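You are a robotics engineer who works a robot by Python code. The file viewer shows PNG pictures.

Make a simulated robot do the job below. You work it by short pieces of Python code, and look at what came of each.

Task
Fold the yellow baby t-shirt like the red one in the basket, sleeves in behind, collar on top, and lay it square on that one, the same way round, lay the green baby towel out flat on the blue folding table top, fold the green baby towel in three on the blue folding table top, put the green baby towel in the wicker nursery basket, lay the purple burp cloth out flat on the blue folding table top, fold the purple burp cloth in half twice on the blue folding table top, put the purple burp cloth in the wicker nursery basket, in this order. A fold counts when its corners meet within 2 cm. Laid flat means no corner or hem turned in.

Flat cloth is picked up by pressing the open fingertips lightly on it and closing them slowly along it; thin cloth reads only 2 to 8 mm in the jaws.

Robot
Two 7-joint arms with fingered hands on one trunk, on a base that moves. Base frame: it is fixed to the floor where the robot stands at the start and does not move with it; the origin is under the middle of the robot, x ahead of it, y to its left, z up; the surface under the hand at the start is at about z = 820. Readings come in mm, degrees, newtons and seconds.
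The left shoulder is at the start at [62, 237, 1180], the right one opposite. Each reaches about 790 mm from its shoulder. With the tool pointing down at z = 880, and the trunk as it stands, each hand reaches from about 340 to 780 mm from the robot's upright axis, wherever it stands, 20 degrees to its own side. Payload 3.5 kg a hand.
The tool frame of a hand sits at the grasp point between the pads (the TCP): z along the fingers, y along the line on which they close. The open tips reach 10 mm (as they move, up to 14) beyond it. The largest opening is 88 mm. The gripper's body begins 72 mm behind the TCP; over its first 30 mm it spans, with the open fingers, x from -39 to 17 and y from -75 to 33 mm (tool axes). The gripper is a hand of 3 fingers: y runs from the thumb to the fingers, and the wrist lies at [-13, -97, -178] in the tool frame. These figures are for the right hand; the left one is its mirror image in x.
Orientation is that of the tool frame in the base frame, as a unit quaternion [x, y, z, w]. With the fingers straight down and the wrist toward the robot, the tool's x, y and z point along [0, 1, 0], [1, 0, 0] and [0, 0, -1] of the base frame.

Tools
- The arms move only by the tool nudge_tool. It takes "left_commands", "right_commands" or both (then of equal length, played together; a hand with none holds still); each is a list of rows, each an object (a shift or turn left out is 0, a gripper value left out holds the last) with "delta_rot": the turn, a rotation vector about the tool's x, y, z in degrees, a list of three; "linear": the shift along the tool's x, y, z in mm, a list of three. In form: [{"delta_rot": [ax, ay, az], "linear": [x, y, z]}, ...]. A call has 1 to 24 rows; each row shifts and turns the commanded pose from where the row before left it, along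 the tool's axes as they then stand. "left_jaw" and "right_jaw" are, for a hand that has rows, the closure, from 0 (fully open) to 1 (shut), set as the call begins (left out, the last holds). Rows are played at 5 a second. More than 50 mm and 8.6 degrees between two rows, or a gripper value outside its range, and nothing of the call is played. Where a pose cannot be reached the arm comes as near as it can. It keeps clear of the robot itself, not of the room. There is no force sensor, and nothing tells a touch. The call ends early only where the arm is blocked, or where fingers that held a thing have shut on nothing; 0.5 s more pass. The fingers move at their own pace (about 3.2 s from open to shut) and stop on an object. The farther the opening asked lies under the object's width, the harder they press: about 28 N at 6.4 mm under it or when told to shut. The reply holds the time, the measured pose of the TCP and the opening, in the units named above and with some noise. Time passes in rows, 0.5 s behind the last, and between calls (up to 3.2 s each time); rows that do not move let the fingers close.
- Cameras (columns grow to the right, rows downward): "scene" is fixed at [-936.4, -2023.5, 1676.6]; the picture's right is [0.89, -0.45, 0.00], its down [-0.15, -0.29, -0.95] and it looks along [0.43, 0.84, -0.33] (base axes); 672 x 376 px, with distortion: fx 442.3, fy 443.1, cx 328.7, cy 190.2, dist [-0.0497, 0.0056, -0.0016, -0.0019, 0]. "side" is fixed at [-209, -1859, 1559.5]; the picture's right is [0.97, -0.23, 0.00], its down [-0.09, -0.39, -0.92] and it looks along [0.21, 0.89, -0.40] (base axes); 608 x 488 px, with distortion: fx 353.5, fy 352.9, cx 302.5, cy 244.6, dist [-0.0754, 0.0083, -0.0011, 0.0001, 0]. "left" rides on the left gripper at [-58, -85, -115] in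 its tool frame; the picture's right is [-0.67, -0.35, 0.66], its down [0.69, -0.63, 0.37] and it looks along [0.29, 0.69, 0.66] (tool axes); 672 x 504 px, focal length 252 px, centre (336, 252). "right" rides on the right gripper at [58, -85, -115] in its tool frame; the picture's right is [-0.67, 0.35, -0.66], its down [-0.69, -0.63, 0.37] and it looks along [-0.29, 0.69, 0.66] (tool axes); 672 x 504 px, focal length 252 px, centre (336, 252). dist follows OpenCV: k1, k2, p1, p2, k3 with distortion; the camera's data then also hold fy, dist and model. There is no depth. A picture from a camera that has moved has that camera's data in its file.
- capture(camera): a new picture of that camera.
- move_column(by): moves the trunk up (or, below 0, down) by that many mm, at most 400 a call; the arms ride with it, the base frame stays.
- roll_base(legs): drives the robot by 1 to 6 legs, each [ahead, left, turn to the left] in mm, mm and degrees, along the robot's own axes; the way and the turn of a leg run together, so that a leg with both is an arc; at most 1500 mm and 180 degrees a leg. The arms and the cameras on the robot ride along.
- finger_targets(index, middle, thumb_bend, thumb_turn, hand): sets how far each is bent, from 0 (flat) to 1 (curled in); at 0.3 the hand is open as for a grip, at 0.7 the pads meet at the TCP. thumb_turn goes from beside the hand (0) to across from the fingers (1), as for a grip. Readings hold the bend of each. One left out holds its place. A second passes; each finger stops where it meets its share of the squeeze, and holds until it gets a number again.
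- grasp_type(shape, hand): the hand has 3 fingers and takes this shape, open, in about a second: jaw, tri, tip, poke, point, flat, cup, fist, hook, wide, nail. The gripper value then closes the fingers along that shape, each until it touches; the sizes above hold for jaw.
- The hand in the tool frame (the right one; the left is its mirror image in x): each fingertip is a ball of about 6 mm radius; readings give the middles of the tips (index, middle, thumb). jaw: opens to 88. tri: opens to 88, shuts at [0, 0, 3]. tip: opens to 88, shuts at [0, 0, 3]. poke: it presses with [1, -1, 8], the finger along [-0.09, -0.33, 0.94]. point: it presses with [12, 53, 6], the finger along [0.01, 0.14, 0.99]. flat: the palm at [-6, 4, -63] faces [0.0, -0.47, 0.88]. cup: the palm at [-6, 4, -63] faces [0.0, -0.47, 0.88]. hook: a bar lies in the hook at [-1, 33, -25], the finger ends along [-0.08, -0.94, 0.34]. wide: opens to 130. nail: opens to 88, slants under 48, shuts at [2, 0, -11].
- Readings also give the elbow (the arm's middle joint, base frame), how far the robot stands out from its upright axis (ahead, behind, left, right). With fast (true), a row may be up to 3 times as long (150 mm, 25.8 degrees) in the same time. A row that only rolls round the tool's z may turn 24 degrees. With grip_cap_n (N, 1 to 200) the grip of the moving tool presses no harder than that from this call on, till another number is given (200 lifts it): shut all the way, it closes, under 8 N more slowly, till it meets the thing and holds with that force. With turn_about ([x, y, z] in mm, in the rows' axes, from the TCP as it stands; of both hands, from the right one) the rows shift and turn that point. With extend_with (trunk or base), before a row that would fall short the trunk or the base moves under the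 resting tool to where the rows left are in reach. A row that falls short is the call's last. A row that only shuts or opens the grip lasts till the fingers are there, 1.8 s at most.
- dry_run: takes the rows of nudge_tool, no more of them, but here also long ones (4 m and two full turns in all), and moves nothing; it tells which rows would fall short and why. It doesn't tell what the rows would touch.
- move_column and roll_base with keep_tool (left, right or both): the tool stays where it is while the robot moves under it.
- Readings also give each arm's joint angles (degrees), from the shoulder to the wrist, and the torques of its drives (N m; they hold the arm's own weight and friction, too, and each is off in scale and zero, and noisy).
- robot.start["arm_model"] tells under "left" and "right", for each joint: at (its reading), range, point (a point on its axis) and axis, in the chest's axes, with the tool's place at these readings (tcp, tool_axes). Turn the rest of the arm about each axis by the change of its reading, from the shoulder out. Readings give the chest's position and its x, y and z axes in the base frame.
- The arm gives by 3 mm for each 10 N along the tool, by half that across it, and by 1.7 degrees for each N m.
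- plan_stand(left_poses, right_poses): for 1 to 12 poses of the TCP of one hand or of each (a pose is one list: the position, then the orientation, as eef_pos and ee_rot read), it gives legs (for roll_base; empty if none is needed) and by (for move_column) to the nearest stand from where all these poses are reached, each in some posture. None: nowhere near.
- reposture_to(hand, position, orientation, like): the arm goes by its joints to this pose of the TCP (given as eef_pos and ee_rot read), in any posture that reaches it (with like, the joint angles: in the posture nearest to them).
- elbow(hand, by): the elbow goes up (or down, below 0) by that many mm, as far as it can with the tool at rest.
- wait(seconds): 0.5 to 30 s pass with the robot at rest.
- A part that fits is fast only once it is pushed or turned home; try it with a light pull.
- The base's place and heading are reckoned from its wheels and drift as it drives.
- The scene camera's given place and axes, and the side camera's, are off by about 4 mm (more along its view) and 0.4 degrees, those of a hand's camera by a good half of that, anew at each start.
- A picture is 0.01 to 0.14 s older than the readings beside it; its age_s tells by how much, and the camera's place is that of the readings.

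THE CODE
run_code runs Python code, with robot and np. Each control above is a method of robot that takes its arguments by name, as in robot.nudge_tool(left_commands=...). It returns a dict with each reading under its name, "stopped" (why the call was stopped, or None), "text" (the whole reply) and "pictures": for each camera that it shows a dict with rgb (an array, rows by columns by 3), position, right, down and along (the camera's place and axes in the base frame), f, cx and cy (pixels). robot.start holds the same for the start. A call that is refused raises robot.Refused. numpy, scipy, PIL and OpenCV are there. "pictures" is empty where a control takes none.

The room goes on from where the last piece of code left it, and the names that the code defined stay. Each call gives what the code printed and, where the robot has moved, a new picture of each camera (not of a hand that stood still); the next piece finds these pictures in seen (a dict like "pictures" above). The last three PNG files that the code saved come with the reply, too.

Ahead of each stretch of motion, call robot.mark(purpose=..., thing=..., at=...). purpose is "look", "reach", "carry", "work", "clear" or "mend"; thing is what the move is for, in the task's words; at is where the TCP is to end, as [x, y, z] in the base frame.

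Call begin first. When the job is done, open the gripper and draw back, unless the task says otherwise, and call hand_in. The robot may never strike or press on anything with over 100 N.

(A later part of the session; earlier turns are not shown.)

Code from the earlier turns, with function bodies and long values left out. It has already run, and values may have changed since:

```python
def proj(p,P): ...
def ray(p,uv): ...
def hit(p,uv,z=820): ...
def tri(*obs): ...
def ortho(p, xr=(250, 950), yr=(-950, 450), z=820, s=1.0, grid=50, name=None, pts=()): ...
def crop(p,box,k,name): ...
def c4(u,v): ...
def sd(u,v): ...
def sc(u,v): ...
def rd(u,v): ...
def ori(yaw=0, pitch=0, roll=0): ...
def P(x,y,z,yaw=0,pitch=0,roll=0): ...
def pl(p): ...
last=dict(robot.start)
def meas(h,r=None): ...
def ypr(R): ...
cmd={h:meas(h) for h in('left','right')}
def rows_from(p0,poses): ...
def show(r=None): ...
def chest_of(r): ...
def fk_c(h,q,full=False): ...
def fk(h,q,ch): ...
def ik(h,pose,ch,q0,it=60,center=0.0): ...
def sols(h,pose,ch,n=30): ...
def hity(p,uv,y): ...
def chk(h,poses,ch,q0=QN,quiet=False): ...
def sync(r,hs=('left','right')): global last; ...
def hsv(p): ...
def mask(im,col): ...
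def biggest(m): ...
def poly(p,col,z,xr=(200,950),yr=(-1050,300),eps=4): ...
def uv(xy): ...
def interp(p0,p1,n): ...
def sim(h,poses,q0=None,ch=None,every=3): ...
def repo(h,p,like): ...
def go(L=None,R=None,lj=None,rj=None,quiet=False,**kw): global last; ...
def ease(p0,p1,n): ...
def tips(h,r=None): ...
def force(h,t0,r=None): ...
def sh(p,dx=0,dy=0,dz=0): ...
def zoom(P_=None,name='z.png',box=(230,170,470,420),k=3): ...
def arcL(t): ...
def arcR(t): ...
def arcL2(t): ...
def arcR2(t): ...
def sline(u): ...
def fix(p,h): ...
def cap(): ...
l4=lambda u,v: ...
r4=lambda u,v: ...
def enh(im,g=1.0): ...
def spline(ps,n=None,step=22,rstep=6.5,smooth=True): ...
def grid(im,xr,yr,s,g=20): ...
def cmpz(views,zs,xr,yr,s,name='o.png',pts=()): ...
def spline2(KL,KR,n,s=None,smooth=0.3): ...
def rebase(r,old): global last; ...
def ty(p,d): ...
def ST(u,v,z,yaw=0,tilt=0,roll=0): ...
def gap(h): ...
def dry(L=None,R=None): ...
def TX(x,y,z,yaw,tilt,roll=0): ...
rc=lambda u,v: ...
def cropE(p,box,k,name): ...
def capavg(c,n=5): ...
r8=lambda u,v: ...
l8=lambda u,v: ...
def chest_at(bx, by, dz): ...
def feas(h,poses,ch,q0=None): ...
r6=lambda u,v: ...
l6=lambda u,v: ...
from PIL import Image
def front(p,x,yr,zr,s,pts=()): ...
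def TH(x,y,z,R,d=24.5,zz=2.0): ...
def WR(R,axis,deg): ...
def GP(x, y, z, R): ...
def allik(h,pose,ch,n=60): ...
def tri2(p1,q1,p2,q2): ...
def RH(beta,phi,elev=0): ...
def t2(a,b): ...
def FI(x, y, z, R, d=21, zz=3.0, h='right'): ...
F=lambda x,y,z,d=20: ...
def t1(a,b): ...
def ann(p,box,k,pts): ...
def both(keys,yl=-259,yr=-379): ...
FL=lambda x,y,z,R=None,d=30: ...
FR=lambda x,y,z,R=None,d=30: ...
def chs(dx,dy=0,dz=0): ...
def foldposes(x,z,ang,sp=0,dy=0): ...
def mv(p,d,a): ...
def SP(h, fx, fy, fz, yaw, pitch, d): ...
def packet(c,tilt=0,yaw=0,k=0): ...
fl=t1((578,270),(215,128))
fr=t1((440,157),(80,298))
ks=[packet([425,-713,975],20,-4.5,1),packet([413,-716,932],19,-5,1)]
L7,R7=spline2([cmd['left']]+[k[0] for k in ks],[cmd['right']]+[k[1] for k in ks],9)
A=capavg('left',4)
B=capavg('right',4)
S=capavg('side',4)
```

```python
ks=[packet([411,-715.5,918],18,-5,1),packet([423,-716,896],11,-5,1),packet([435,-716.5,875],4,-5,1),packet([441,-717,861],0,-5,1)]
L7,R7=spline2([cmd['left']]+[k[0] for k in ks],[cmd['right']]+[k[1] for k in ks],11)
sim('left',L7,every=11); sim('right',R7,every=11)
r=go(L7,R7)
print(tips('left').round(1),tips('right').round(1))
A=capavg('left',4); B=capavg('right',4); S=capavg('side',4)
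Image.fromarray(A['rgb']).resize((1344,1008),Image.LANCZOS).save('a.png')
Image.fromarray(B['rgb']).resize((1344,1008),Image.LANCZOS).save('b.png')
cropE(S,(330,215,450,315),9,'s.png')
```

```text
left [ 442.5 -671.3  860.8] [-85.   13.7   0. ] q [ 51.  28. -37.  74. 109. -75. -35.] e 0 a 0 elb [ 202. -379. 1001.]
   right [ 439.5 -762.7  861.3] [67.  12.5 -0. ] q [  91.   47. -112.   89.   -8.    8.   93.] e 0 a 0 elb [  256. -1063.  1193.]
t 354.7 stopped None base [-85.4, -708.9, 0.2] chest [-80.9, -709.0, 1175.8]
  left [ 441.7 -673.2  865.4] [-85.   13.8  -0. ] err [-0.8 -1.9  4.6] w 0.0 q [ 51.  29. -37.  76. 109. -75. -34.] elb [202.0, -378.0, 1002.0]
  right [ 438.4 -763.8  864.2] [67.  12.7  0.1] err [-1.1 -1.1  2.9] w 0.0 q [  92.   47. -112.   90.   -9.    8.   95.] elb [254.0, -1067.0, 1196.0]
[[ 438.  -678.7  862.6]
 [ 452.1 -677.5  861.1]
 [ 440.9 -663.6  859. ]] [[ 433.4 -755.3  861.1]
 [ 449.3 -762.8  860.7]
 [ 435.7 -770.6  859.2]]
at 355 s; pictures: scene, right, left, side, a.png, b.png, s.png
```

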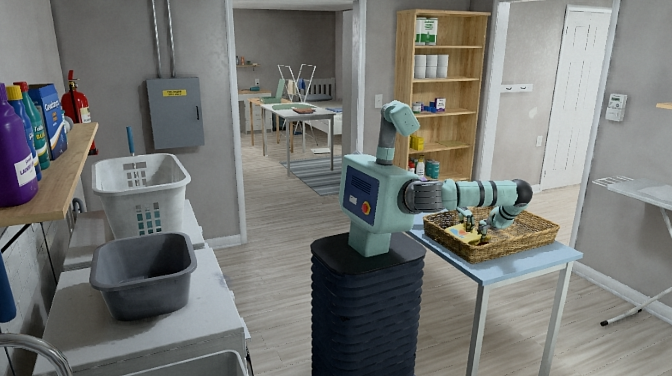

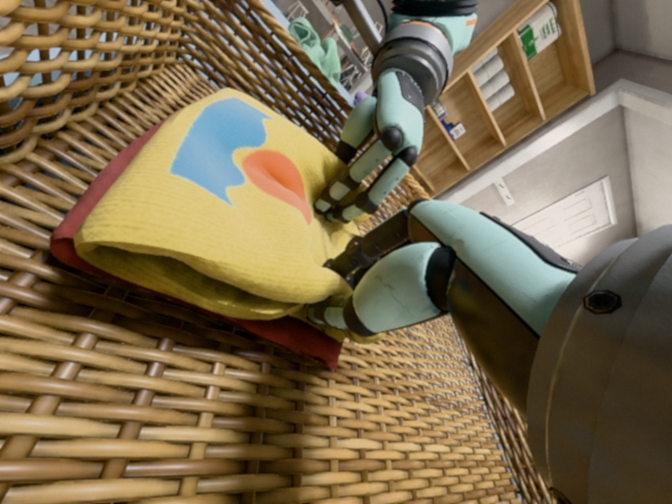

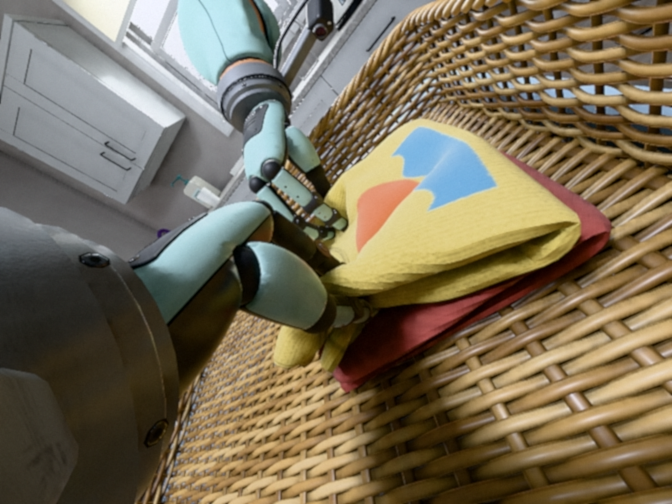

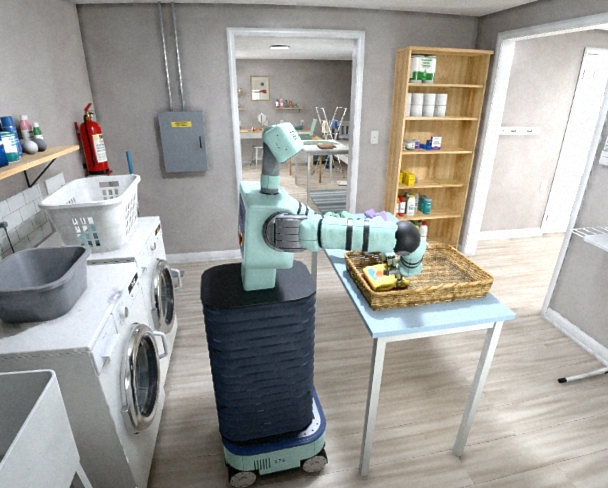

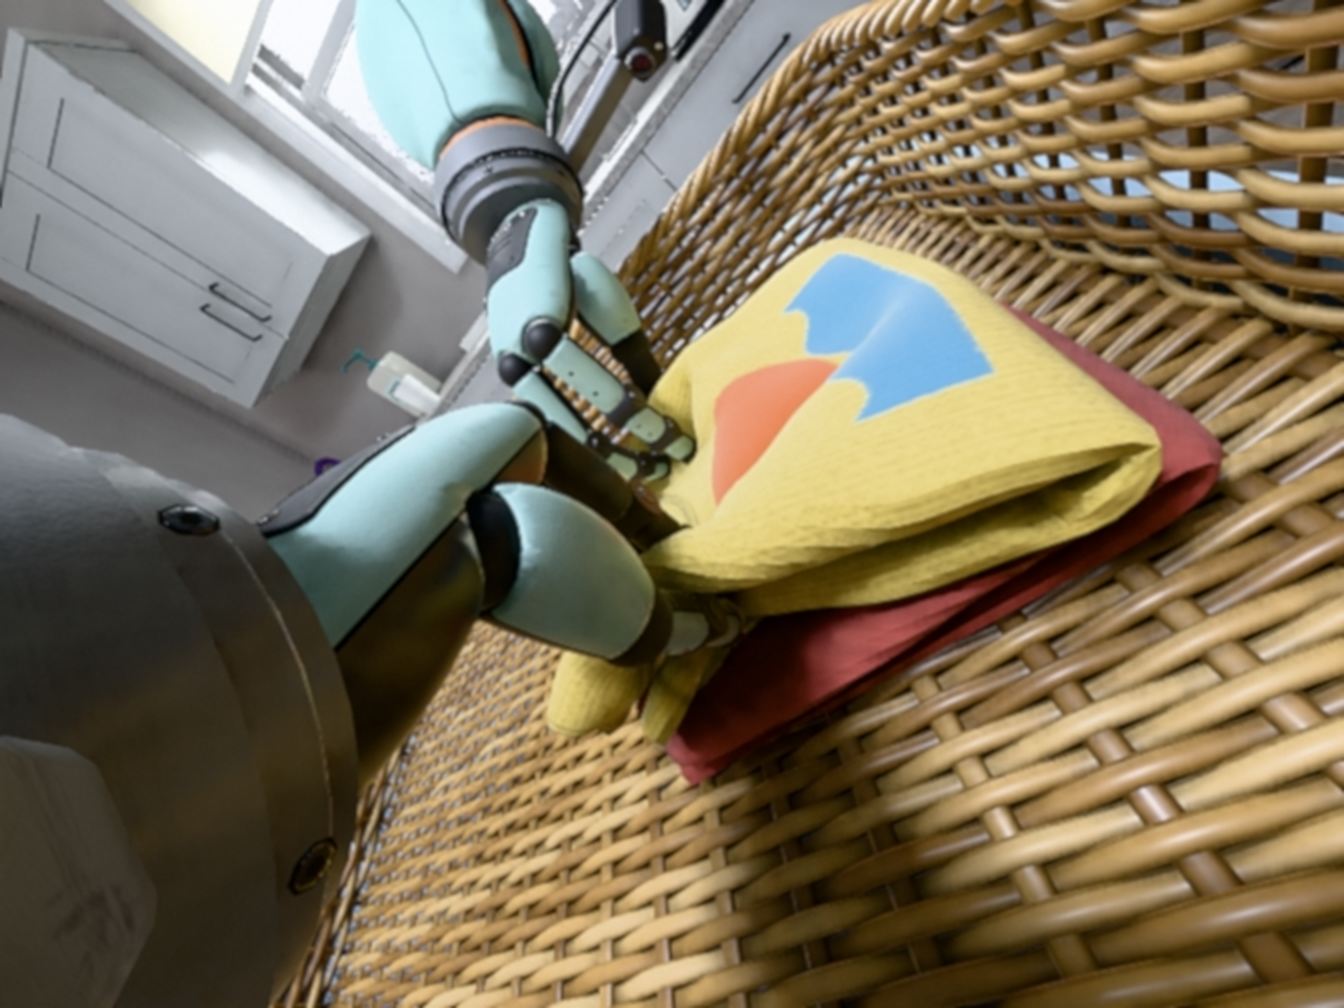

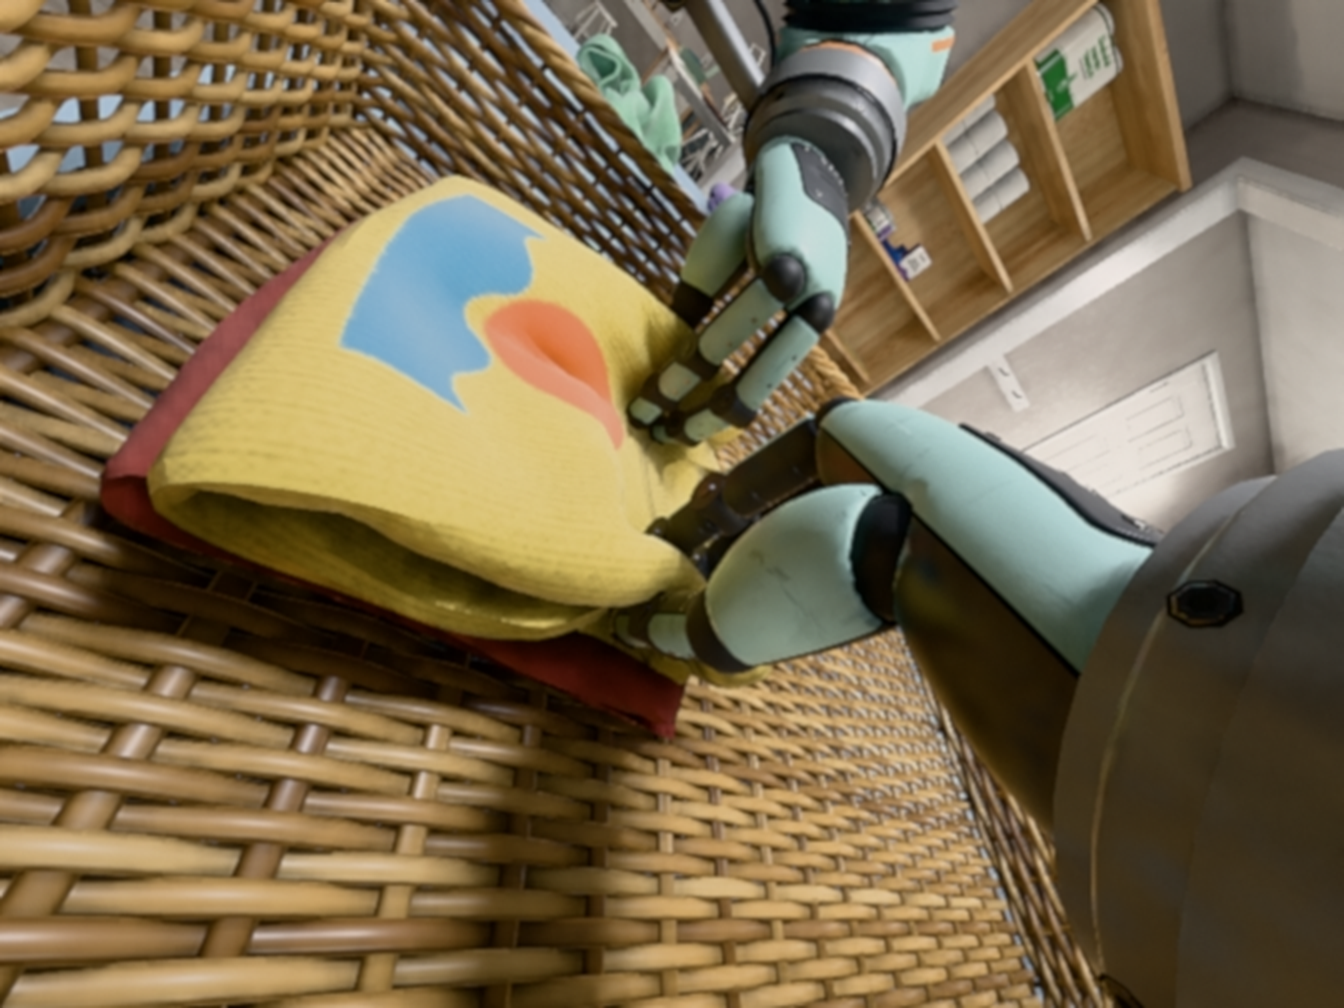

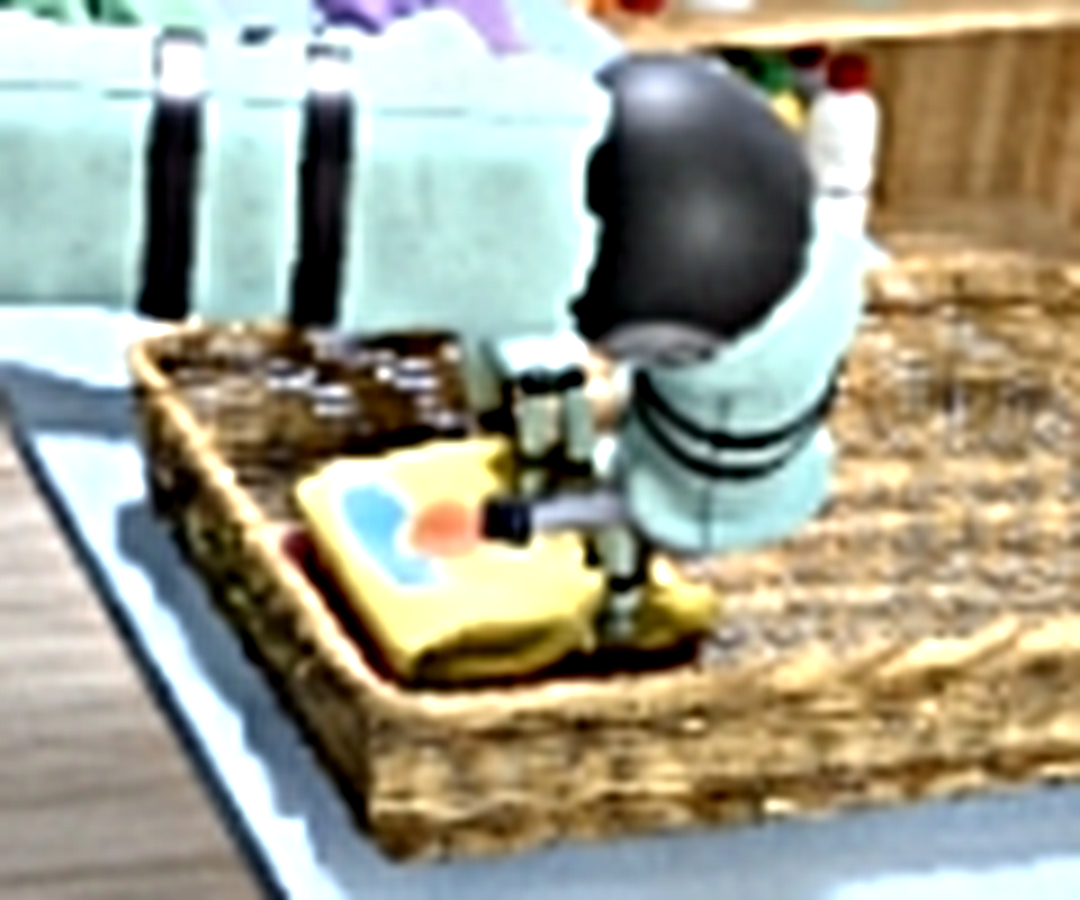

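```python
print('yel L',t2((1158,440),(447,177)),'R',t2((838,238),(152,480)))
print('red L',hit(A,np.array([1222,452])/2,840).round(0),'R',hit(B,np.array([102,480])/2,840).round(0))
print('sh red',hit(A,np.array([695,785])/2,835).round(0),hit(B,np.array([668,738])/2,835).round(0))
print('wave',t2((992,370),(470,193)),t2((840,255),(342,345)))
```

```text
yel L (array([ 343.9, -629.4,  868.4]), array([1.8, 1.8])) R (array([ 333.2, -784.6,  867.7]), array([2.1, 2.1]))
red L [ 333. -639.  840.] R [ 322. -770.  840.]
sh red [ 482. -642.  835.] [ 472. -791.  835.]
wave (array([ 351.1, -654. ,  879.7]), array([1.6, 1.6])) (array([ 343.4, -748.5,  877.7]), array([1.4, 1.4]))
at 355 s; pictures: none, as the robot has not moved
```

```python
robot.mark(purpose='clear',thing='folded yellow baby t-shirt',at=[436,-650,905])
ds=[9,11.5,14,16.7,19.4,22,24.7,27,27.5]; ps=[12,9,6,4,3,2,2,2,2]; zs=[862.5,863,863.5,864,864,864,864,864,864]
OL=[SP('left',444,-677,z,-85,p,d) for d,p,z in zip(ds,ps,zs)]; OR=[SP('right',440.5,-758,z,67,p,d) for d,p,z in zip(ds,ps,zs)]
uL=sh(OL[-1],0,4,38); uR=sh(OR[-1],0,-4,38)
r=go(OL+spline([OL[-1],uL],5),OR+spline([OR[-1],uR],5),lj=0.5,rj=0.5)
A=capavg('left',4); B=capavg('right',4); S=capavg('side',4)
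Image.fromarray(A['rgb']).resize((1344,1008),Image.LANCZOS).save('a.png')
Image.fromarray(B['rgb']).resize((1344,1008),Image.LANCZOS).save('b.png')
cropE(S,(330,215,450,315),9,'s.png')
```

```text
t 358.0 stopped None base [-85.4, -708.9, 0.2] chest [-78.5, -708.9, 1175.6]
  left [ 439.7 -646.9  904.8] [-85.    2.1  -0.2] err [ 0.1 -1.2  0.8] w 44.2 q [ 58.  36. -42.  82. 109. -83. -18.] elb [222.0, -359.0, 1046.0]
  right [ 427.7 -787.5  904.2] [67.   2.2 -0.1] err [-0.2 -0.9  0.2] w 44.0 q [ 112.   45. -130.   96.   -5.   11.  103.] elb [252.0, -1034.0, 1283.0]
at 358 s; pictures: scene, right, left, side, a.png, b.png, s.png
```

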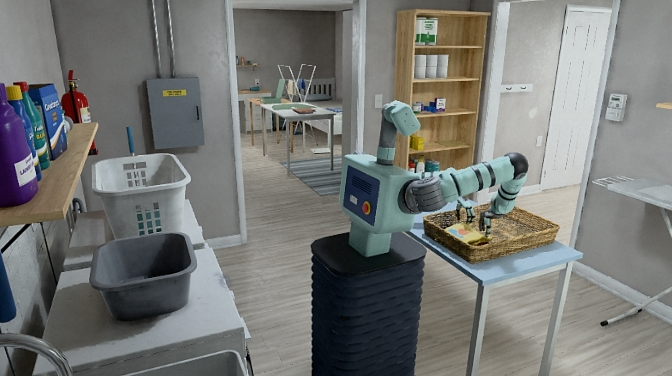

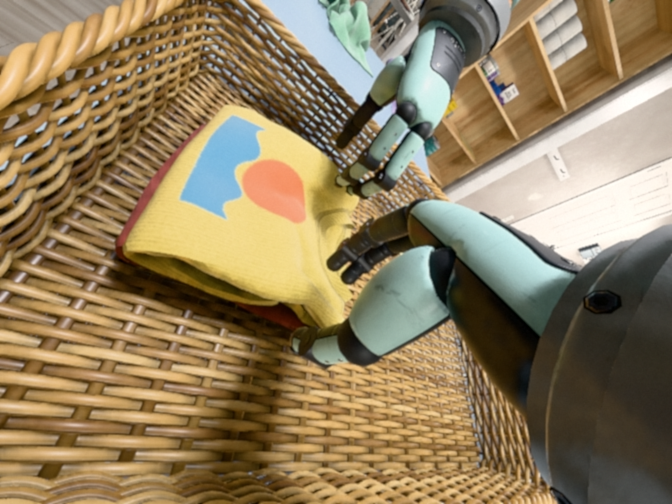

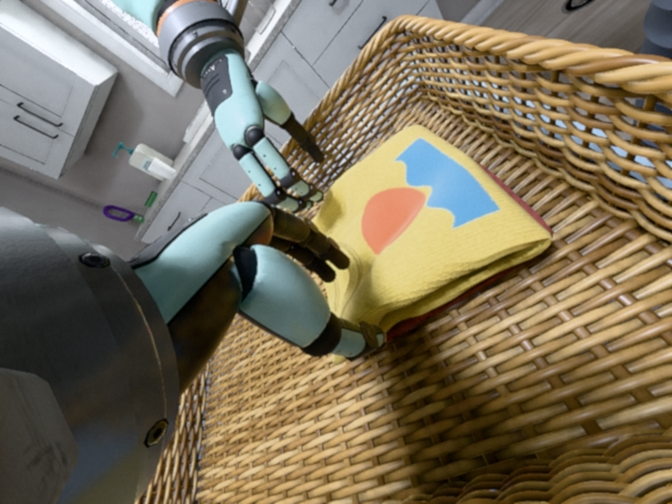

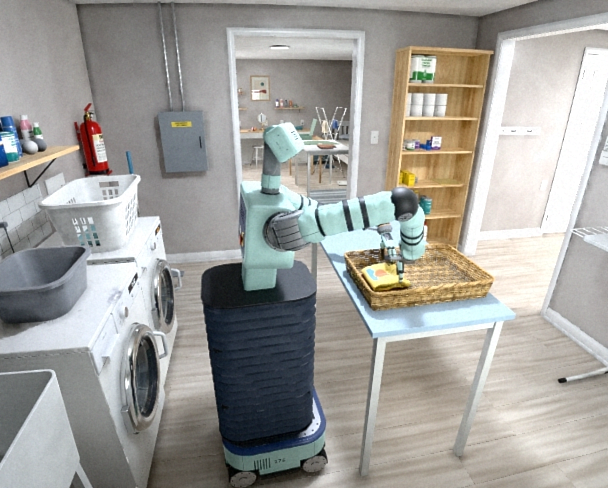

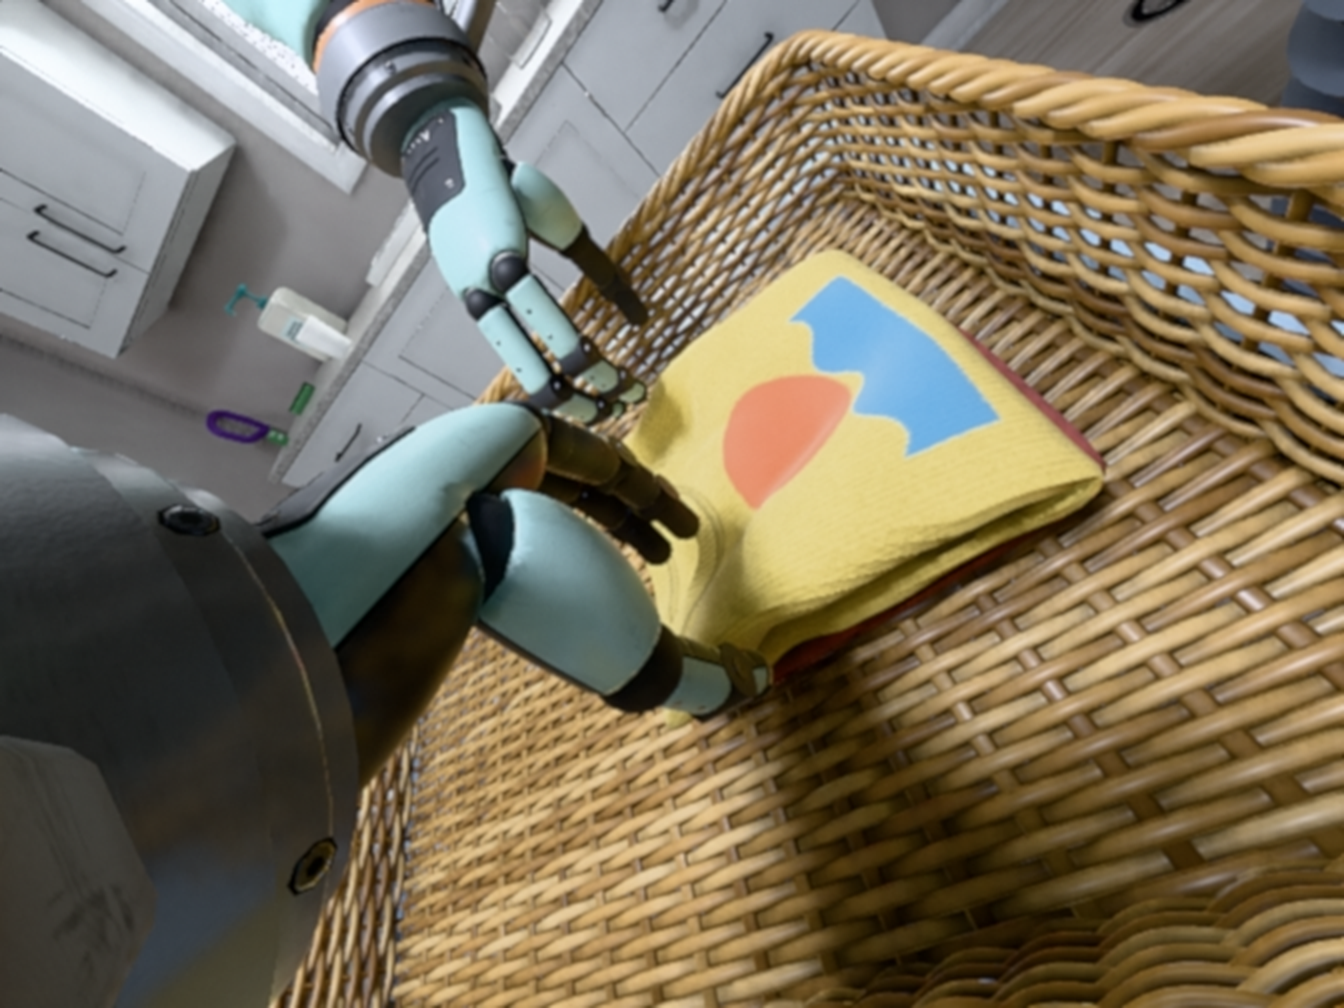

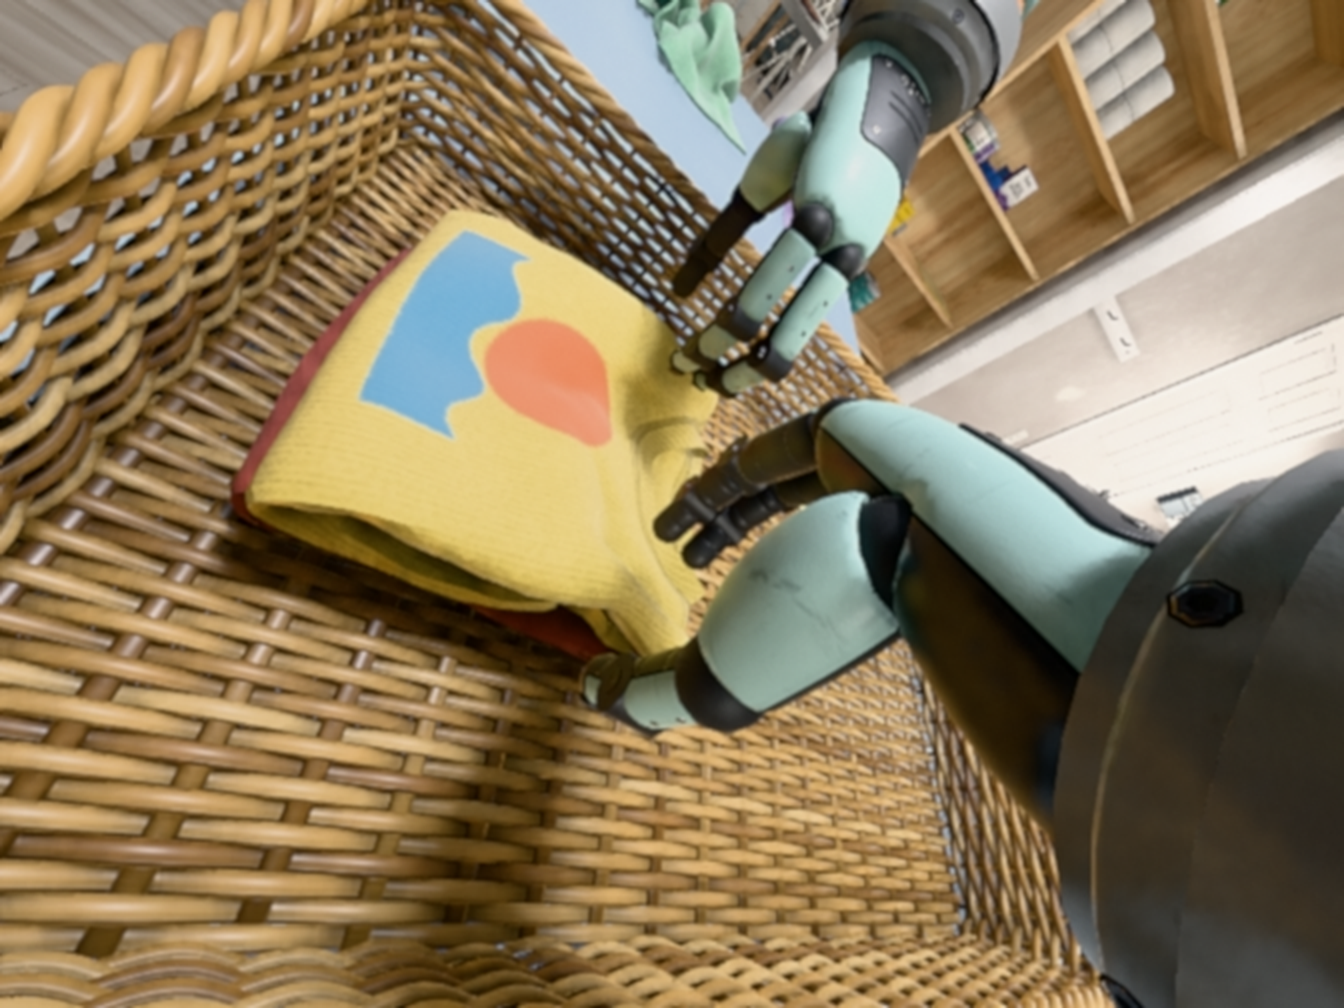

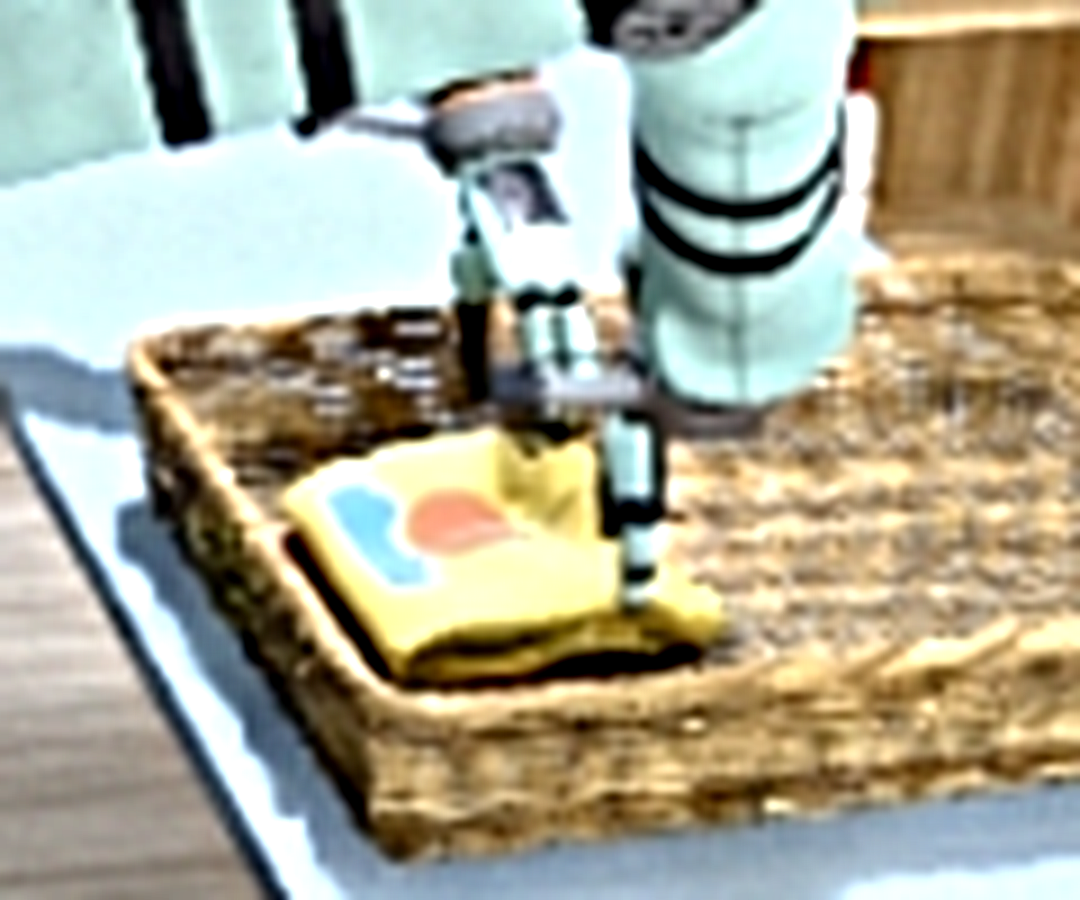

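```python
print('wave bL',t2((998,420),(465,231)),'bR',t2((838,275),(360,398)))
print('wave tL',t2((907,455),(528,259)),'tR',t2((791,320),(453,438)))
print('sun top',t2((757,508),(608,425)))
print('fold L',t2((1103,480),(452,210)),'R',t2((828,250),(245,500)))
cropE(A,(310,110,570,370),4,'a.png'); cropE(B,(100,90,370,350),4,'b.png')
```

```text
wave bL (array([ 345.5, -651.7,  876.5]), array([1.5, 1.5])) bR (array([ 340.5, -748.5,  879.1]), array([1.5, 1.5]))
wave tL (array([ 369.1, -654.6,  885.4]), array([1.6, 1.6])) tR (array([ 365.7, -747.5,  879.9]), array([0.7, 0.7]))
sun top (array([ 425.5, -693.4,  865.2]), array([1.5, 1.5]))
fold L (array([ 338.5, -627. ,  863.8]), array([1.7, 1.7])) R (array([ 330.5, -782.9,  867.8]), array([2.7, 2.7]))
at 358 s; pictures: a.png, b.png
```

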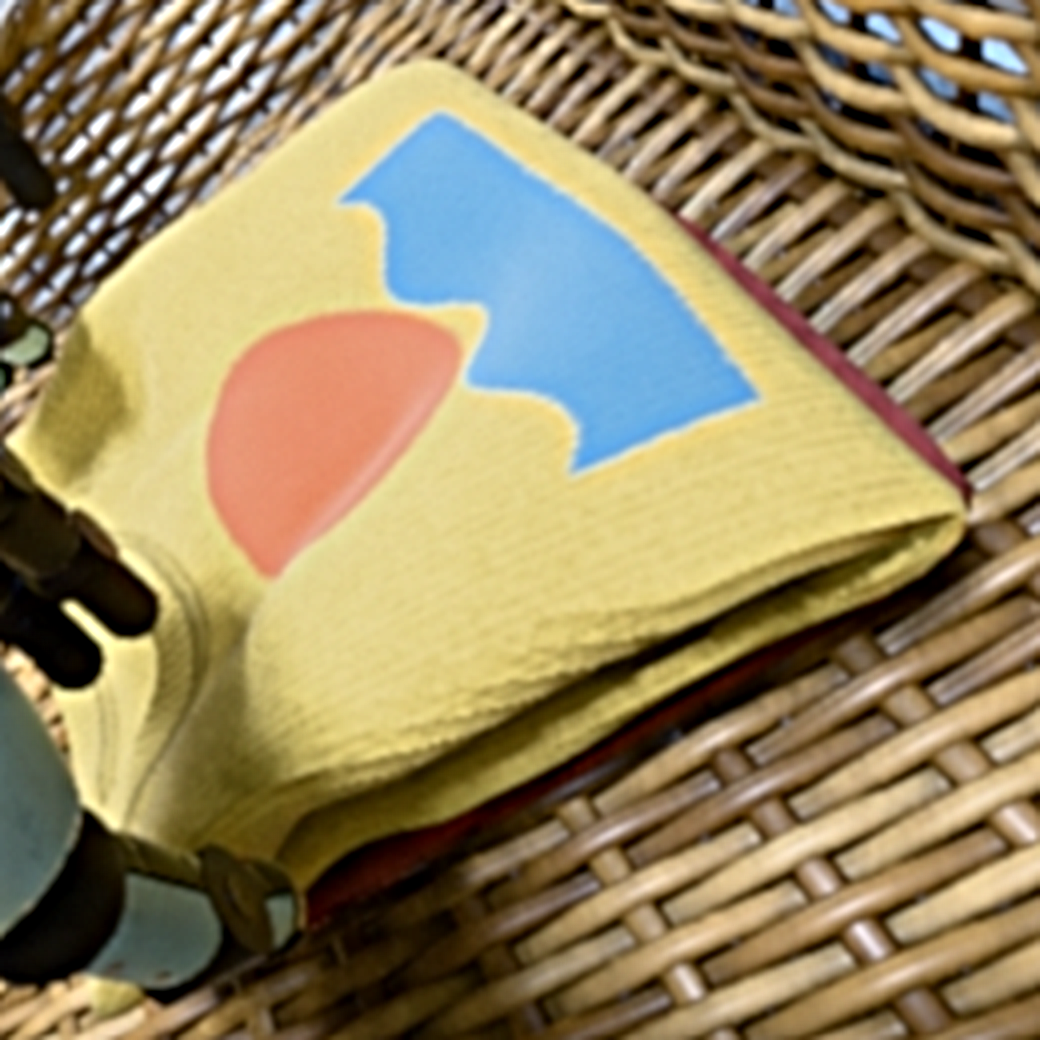

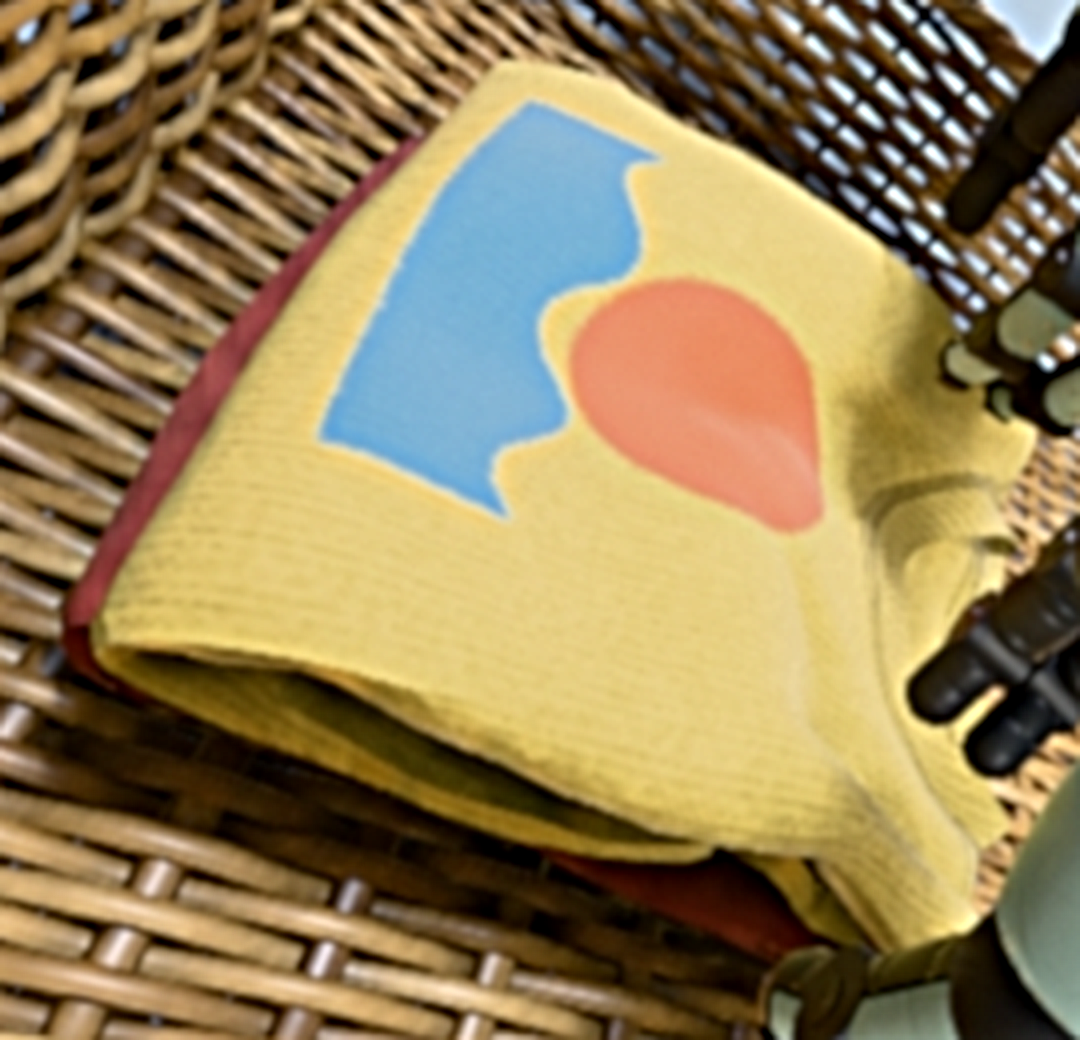

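```python
robot.mark(purpose='work',thing='folded yellow baby t-shirt, smooth it flat',at=[404,-645,870])
aL=P(408,-660,912,-34,0,0); aR=P(400,-764,912,26,0,0)
bL=P(406,-662,882,-33,0,0); bR=P(398,-760,882,25,0,0)
cL=P(406,-656,869.5,-33,0,0); cR=P(398,-766,869.5,25,0,0)
dL=P(407,-641,868.5,-33,0,0); dR=P(397,-781,868.5,25,0,0)
eL=P(410,-628,900,-33,2,0); eR=P(400,-792,900,25,2,0)
fL=P(440,-620,1000,-28,-5,0); fR=P(430,-800,1000,22,-5,0)
L8,R8=spline2([cmd['left'],aL,bL,cL],[cmd['right'],aR,bR,cR],14)
L8+=interp(cL,dL,4); R8+=interp(cR,dR,4)
l,r_=spline2([dL,eL,fL],[dR,eR,fR],8); L8+=l; R8+=r_
sim('left',L8,every=7); sim('right',R8,every=7)
for p in (bL,bR): print([ (p[0]+p[1].apply(v)).round(0) for v in ([0,32,3],[0,-32,2])])
dry(L8[:18],R8[:18])
```

```text
left [ 416.2 -655.   911.6] [-53.3   0.7  -0.2] q [ 55.  40. -47. 102.  80. -77.  30.] e 0 a 0 elb [ 208. -333. 1040.]
   left [ 406.  -656.   869.5] [-33.  -0.   0.] q [ 51.  37. -51. 106.  61. -82.  59.] e 0 a 0 elb [ 195. -342. 1012.]
   left [ 412.3 -625.9  914.5] [-32.3   1.   -0. ] q [ 53.  43. -47. 111.  68. -84.  59.] e 0 a 0 elb [ 196. -315. 1039.]
   left [ 440. -620. 1000.] [-28.  -5.   0.] q [ 68.  44. -46. 104.  88. -98.  66.] e 0 a 0 elb [ 236. -332. 1105.]
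   right [ 407.5 -772.8  911.6] [41.5  0.8  0.2] q [ 121.   38. -138.  108.   18.  -17.  125.] e 0 a 0 elb [ 250. -986. 1323.]
   right [ 398.  -766.   869.5] [25. -0.  0.] q [ 118.   30. -138.  109.   32.  -35.  139.] e 0 a 0 elb [ 264. -950. 1297.]
   right [ 402.3 -794.   914.5] [24.6  1.   0. ] q [ 125.   37. -140.  114.   31.  -31.  137.] e 0 a 0 elb [ 245. -977. 1337.]
   right [ 430. -800. 1000.] [22. -5.  0.] q [ 139.   37. -145.  107.   92.  -15.   77.] e 0 a 0 elb [ 206. -960. 1398.]
[array([ 433., -679.,  879.]), array([ 379., -645.,  880.])]
[array([ 427., -746.,  879.]), array([ 369., -774.,  880.])]
every row is in reach
left fingertips at the last pose, as now bent (base frame): [[427.0, -662.0, 866.0], [436.0, -651.0, 866.0], [383.0, -627.0, 866.0]]
right fingertips at the last pose, as now bent (base frame): [[420.0, -766.0, 865.0], [426.0, -778.0, 865.0], [370.0, -794.0, 866.0]]
at 358 s; pictures: scene, side
```

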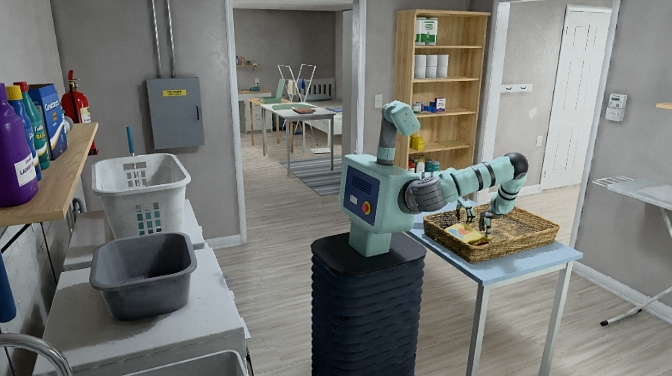

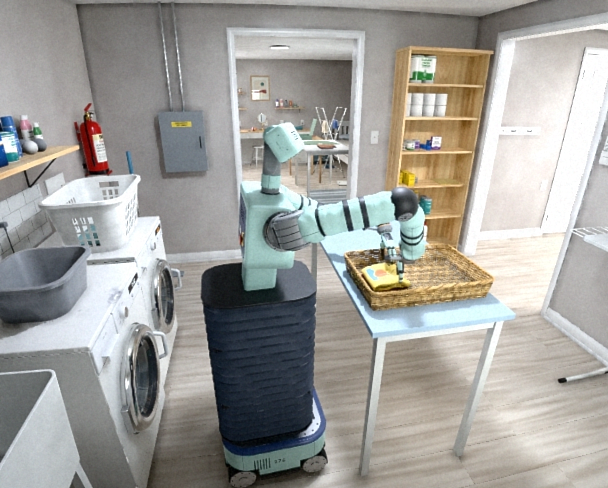

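```python
aL=P(410,-662,912,-34,0,0); aR=P(402,-762,912,26,0,0)
bL=P(407,-666,884,-30,0,0); bR=P(399,-757,884,23,0,0)
cL=P(407,-664,869,-30,0,0); cR=P(399,-758,869,23,0,0)
dL=P(408,-652,868,-30,0,0); dR=P(398,-770,868,23,0,0)
eL=P(406,-644,900,-30,0,0); eR=P(396,-778,900,23,0,0)
fL=P(385,-625,990,-28,0,0); fR=P(378,-795,990,22,0,0)
L8,R8=spline2([cmd['left'],aL,bL,cL],[cmd['right'],aR,bR,cR],13)
L8+=interp(cL,dL,3); R8+=interp(cR,dR,3)
l,r_=spline2([dL,eL,fL],[dR,eR,fR],8); L8+=l; R8+=r_
sim('left',L8,every=12); sim('right',R8,every=12)
r=go(L8,R8)
A=capavg('left',4); B=capavg('right',4); S=capavg('side',4)
ia=ortho(A,(290,530),(-820,-600),868,3.6,0); ib=ortho(B,(290,530),(-820,-600),868,3.6,0)
Image.fromarray(np.hstack([grid(ia,(290,530),(-820,-600),3.6),grid(ib,(290,530),(-820,-600),3.6)])).save('o.png')
cropE(S,(330,215,450,315),9,'s.png')
```

```text
left [ 407.  -666.   882.2] [-30.  -0.   0.] q [ 53.  35. -51. 107.  61. -86.  65.] e 0 a 0 elb [ 203. -352. 1017.]
   left [ 385. -625.  990.] [-28.  -0.   0.] q [  61.   47.  -45.  120.   81. -100.   76.] e 0 a 0 elb [ 215. -309. 1082.]
   right [ 399.  -757.   882.2] [23. -0.  0.] q [ 121.   28. -138.  109.   36.  -34.  141.] e 0 a 0 elb [ 259. -936. 1311.]
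   right [ 378. -795.  990.] [22. -0.  0.] q [ 141.   38. -145.  122.   41.  -25.  134.] e 0 a 0 elb [ 195. -964. 1410.]
t 363.2 stopped None base [-85.4, -709.0, 0.2] chest [-79.7, -708.8, 1176.6]
  left [ 384.9 -626.8  990.8] [-28.   -0.2   0.1] err [-0.1 -1.8  0.8] w 44.8 q [  60.   46.  -44.  120.   82. -102.   77.] elb [213.0, -314.0, 1080.0]
  right [ 377.3 -796.6  990.4] [22.   0.1 -0.2] err [-0.7 -1.6  0.4] w 44.0 q [ 129.   51. -128.  124.   62.  -41.  110.] elb [209.0, -1039.0, 1367.0]
at 363 s; pictures: scene, right, left, side, o.png, s.png
```

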